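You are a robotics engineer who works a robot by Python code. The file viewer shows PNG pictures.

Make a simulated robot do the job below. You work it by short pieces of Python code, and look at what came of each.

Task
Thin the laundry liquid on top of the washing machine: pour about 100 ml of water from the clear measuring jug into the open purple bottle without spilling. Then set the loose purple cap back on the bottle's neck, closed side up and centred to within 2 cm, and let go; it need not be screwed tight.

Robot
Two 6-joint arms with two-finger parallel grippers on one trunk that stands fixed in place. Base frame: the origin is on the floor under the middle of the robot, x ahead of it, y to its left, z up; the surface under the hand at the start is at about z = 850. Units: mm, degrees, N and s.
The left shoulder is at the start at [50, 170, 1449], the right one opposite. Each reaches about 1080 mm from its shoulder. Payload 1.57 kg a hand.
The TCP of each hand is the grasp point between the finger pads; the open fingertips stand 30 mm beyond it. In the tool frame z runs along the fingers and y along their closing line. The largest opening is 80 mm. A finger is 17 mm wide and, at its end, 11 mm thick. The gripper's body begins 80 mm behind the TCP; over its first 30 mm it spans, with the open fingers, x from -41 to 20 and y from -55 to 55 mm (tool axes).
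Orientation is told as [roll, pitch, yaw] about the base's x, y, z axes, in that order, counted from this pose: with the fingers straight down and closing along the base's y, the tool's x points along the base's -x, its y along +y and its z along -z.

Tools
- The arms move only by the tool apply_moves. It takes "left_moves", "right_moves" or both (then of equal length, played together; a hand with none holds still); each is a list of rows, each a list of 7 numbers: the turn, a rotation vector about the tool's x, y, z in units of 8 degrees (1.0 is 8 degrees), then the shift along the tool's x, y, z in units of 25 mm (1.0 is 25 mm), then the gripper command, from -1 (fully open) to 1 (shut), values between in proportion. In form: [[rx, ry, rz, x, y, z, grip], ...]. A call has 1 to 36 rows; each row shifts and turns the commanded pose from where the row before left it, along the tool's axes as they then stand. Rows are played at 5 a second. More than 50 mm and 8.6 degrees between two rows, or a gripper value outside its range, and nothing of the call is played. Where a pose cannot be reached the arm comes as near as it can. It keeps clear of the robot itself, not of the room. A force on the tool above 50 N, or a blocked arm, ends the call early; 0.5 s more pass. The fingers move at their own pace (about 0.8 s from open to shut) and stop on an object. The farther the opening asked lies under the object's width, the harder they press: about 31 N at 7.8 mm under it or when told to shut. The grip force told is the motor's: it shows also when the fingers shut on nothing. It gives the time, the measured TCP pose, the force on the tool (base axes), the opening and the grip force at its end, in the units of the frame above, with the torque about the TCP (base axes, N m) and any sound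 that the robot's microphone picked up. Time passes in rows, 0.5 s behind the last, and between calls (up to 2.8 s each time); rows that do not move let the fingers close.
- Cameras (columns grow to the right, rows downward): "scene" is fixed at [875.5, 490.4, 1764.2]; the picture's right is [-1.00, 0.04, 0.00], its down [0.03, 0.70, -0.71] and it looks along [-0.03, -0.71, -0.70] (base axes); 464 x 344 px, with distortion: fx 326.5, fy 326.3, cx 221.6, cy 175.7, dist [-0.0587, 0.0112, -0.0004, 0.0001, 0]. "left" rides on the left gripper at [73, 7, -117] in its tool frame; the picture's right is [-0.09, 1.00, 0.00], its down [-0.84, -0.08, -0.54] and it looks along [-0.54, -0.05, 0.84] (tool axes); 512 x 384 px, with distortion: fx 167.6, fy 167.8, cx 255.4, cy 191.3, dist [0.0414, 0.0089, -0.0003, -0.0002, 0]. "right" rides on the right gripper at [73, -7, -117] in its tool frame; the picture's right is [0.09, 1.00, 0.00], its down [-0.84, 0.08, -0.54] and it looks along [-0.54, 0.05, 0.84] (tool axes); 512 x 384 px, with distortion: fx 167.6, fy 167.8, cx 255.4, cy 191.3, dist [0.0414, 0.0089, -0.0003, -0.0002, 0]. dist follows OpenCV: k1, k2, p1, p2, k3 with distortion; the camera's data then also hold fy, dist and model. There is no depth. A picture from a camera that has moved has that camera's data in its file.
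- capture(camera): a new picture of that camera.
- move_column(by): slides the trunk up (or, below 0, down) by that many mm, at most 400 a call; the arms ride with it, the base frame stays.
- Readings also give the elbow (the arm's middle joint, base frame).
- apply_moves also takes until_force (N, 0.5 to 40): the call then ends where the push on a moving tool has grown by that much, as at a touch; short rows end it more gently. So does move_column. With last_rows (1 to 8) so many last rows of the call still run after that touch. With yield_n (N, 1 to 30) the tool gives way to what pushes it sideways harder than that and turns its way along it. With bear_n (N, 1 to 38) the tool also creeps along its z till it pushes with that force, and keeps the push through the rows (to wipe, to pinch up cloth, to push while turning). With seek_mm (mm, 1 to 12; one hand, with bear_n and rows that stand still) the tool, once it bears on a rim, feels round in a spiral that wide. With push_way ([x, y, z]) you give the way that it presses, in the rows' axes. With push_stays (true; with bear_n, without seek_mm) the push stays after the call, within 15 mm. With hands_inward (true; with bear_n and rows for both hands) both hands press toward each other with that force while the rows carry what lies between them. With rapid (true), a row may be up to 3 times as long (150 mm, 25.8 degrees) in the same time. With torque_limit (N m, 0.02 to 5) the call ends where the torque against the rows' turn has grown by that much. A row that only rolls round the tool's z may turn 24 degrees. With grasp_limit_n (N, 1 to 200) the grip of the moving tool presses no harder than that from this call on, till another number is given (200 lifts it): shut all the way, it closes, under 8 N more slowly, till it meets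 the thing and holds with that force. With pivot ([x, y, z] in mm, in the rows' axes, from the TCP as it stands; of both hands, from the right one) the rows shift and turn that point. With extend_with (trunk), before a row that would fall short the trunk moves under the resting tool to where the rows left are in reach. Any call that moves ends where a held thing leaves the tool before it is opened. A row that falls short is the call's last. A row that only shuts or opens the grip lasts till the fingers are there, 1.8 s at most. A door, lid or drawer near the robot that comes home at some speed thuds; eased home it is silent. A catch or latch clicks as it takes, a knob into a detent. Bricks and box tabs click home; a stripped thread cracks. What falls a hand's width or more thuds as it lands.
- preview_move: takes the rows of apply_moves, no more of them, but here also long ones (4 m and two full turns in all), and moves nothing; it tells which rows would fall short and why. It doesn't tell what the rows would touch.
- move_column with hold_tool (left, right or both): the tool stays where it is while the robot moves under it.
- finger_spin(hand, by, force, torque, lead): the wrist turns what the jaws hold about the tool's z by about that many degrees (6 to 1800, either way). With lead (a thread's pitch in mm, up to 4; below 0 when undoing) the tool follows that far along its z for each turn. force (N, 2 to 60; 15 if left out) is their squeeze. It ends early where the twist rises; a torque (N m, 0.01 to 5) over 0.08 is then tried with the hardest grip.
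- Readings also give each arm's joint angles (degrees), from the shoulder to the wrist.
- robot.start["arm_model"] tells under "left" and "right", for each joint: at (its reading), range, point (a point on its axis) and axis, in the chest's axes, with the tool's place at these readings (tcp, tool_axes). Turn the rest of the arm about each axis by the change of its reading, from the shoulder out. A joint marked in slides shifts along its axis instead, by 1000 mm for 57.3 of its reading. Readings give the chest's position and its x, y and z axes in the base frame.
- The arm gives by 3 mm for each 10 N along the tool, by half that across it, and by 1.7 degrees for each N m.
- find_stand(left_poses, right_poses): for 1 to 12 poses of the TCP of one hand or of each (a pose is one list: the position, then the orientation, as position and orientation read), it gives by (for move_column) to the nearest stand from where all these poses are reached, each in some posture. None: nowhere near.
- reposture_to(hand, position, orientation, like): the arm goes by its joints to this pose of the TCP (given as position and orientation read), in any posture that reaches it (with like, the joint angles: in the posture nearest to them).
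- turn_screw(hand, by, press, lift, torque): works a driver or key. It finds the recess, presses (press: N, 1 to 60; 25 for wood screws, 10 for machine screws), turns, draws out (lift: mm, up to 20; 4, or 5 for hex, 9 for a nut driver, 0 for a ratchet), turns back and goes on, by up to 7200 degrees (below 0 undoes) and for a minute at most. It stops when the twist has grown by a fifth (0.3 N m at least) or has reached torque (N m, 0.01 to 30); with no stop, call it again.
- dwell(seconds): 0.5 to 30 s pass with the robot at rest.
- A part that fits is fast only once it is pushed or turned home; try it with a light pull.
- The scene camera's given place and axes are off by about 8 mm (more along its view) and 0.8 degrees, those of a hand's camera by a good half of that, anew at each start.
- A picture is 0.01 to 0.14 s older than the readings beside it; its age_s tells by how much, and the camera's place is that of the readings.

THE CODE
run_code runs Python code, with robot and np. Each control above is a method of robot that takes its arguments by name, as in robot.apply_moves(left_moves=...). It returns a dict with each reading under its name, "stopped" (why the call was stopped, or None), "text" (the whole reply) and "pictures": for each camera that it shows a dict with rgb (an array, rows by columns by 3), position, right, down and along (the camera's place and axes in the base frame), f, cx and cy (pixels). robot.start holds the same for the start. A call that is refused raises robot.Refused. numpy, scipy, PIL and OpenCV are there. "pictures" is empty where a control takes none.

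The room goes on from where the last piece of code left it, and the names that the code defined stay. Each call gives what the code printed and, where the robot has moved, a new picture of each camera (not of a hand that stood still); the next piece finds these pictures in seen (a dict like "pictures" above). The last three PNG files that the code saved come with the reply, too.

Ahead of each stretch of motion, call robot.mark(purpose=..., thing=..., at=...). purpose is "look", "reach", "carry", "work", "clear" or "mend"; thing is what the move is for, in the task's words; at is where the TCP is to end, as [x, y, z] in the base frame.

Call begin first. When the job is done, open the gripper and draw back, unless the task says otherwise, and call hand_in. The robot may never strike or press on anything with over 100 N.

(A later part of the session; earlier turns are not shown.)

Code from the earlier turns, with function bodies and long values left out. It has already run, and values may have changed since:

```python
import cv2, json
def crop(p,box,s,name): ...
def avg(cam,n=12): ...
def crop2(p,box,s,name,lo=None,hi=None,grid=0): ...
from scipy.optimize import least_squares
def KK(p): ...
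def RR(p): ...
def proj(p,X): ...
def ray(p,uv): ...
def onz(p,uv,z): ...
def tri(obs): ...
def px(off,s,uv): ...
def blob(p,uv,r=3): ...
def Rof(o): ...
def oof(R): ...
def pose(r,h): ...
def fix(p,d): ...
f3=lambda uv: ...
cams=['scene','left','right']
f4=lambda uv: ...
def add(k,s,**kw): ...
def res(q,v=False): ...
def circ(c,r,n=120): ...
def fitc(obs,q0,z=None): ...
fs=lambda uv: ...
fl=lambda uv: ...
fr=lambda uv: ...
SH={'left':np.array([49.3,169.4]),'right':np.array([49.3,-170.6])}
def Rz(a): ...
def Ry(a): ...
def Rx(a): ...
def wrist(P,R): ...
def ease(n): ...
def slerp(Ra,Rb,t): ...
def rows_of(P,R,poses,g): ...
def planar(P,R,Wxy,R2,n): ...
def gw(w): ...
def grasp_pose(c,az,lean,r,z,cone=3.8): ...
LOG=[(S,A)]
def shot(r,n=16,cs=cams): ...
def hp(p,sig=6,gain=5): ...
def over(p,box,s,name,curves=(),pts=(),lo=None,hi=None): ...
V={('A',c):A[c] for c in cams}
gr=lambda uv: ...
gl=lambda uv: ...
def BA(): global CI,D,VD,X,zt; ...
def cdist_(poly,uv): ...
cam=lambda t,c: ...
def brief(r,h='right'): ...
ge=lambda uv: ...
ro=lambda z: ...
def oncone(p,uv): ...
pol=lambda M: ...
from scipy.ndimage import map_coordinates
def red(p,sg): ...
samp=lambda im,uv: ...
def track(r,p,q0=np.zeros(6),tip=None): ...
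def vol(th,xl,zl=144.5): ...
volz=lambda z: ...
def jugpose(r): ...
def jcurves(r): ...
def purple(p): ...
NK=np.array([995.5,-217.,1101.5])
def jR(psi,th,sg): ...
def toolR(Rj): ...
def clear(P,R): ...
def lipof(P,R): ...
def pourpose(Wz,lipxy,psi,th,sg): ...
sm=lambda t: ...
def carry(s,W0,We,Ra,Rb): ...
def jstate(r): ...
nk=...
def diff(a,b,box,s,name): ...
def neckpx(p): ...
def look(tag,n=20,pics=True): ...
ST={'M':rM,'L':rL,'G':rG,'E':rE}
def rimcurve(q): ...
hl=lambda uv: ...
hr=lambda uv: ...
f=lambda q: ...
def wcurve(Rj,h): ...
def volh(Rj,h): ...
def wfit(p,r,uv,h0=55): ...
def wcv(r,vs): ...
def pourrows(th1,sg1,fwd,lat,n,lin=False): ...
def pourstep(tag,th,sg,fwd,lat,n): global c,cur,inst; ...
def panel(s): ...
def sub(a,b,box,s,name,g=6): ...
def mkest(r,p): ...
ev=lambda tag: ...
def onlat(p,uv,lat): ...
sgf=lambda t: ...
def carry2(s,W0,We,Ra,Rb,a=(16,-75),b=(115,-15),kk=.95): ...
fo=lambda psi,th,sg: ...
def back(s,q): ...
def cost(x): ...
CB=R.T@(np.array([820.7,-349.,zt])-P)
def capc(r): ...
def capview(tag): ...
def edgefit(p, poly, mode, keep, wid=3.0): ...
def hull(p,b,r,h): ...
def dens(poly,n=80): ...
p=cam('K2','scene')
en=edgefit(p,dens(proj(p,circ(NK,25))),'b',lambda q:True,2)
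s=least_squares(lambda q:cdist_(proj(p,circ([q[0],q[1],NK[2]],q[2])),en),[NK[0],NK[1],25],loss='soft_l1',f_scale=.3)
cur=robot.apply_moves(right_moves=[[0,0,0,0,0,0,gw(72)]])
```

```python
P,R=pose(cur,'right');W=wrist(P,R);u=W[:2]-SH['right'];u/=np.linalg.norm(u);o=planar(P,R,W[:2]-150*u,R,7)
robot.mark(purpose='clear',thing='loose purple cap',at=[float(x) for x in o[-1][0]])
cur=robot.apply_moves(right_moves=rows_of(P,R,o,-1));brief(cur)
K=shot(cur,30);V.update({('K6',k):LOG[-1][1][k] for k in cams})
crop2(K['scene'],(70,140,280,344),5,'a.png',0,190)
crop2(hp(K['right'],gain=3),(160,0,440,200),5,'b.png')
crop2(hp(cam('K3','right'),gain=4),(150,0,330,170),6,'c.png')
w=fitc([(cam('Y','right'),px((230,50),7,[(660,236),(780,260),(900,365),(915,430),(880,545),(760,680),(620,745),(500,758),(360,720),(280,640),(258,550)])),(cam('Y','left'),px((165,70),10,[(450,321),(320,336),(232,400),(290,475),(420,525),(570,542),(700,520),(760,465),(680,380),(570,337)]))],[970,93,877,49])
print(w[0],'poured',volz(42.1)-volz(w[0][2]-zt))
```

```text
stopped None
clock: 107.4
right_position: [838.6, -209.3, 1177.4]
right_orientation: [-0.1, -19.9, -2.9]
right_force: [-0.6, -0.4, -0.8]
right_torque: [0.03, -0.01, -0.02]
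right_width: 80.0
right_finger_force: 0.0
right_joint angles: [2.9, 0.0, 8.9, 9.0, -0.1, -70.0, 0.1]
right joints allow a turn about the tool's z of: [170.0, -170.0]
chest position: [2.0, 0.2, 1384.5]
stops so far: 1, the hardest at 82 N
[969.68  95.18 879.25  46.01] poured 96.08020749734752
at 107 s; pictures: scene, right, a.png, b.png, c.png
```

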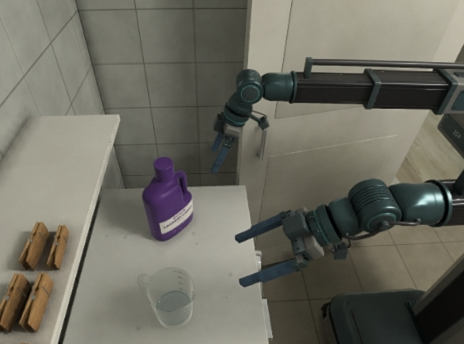

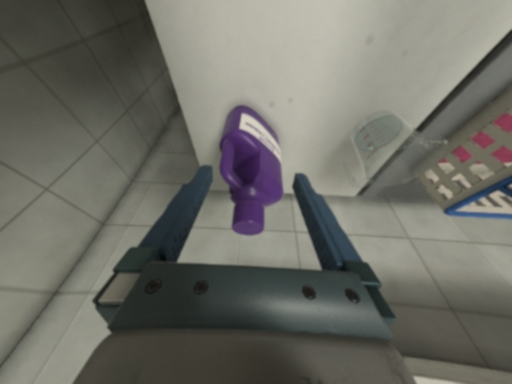

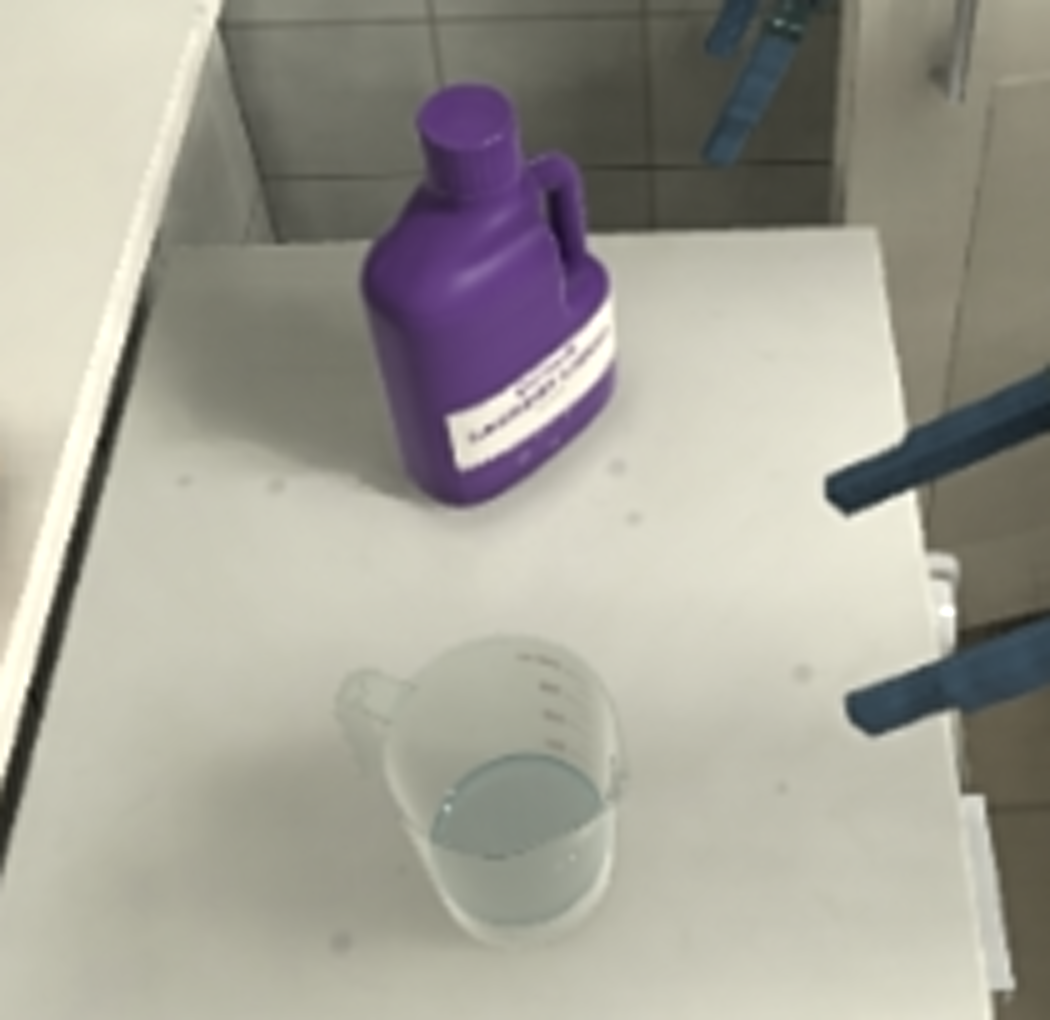

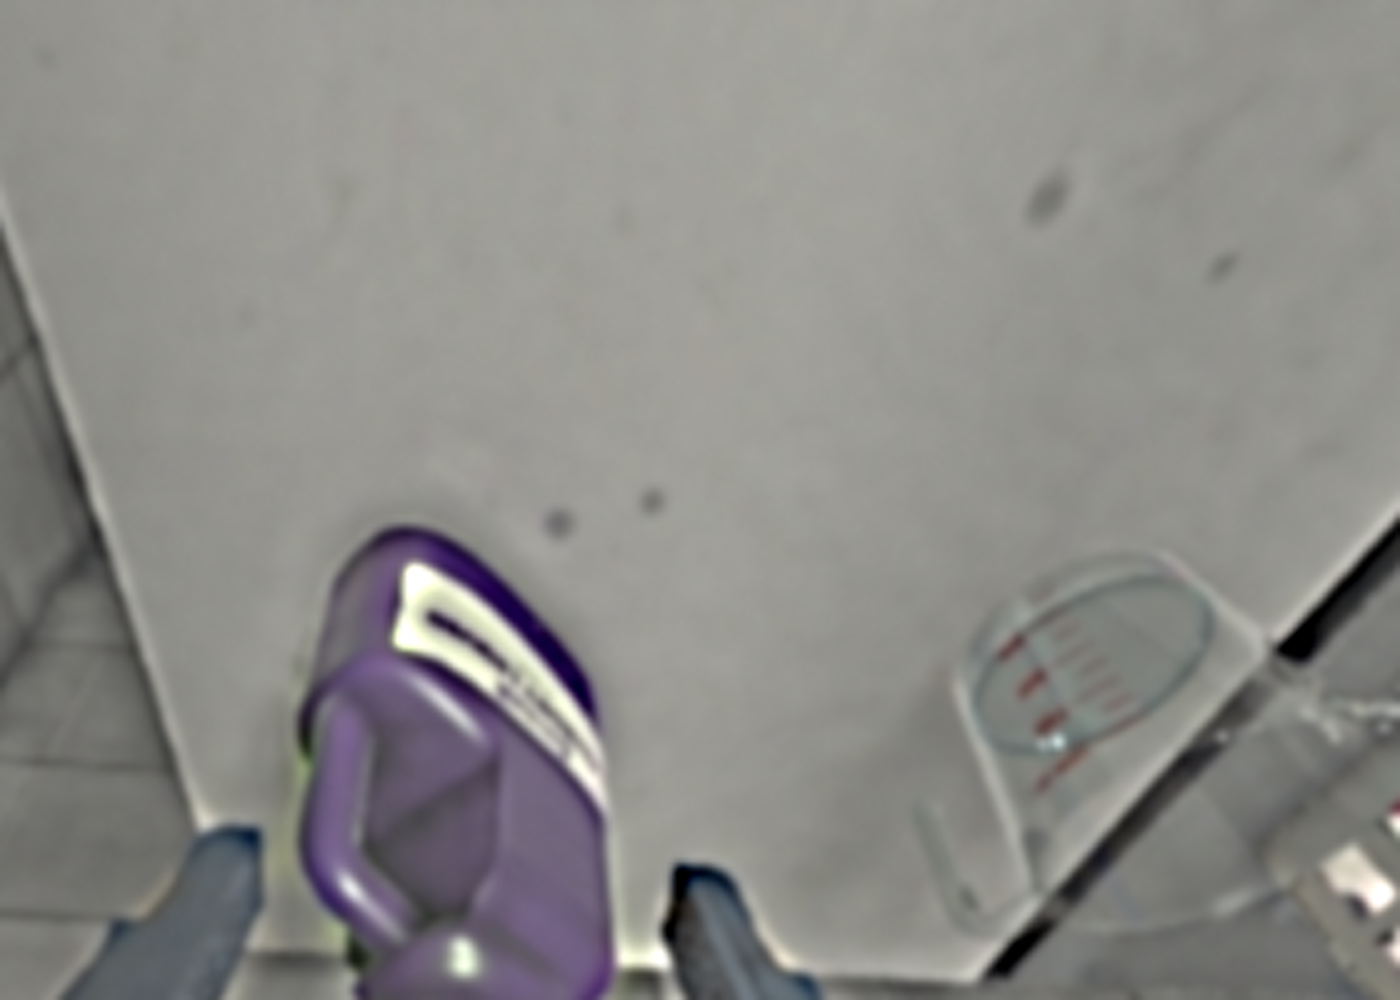

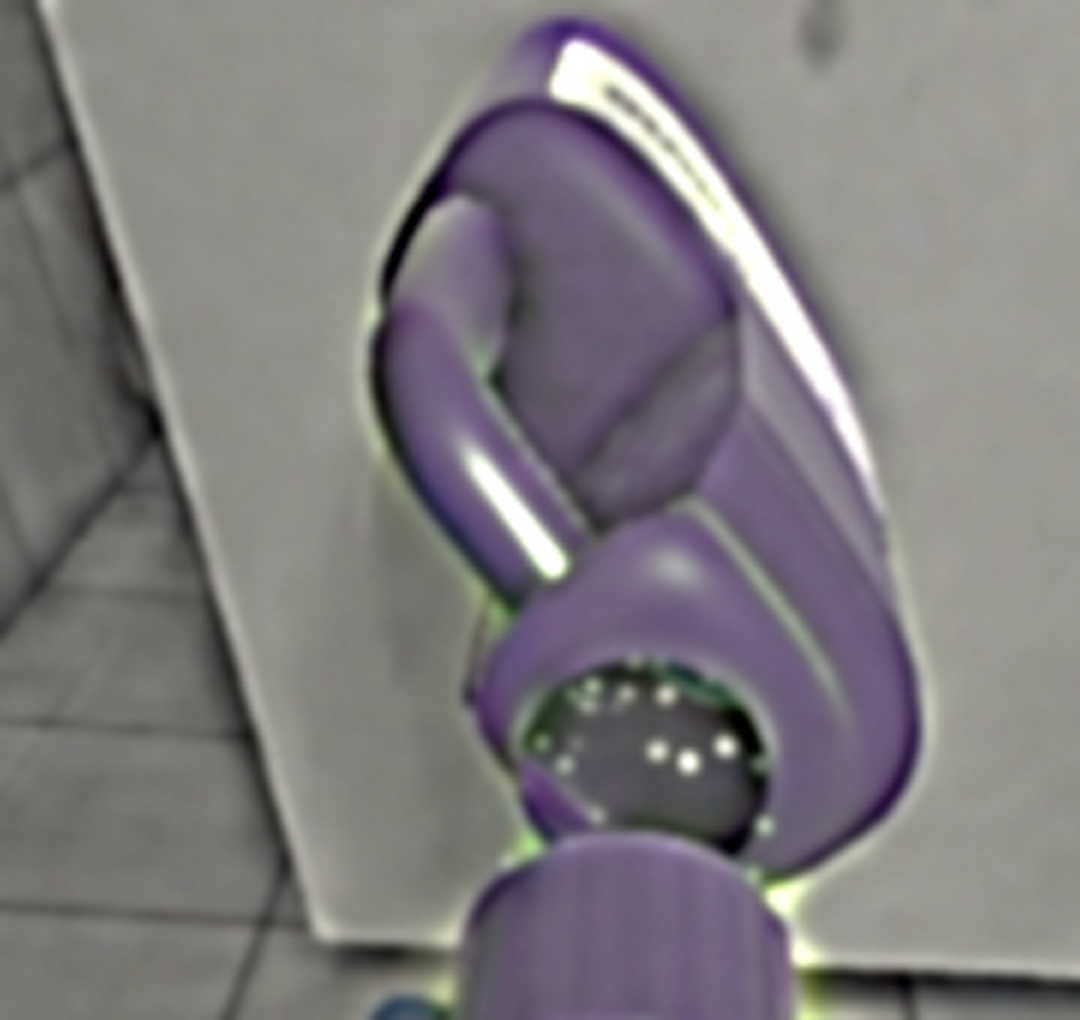

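Request:
hand_in()

```text
Handed in.
```

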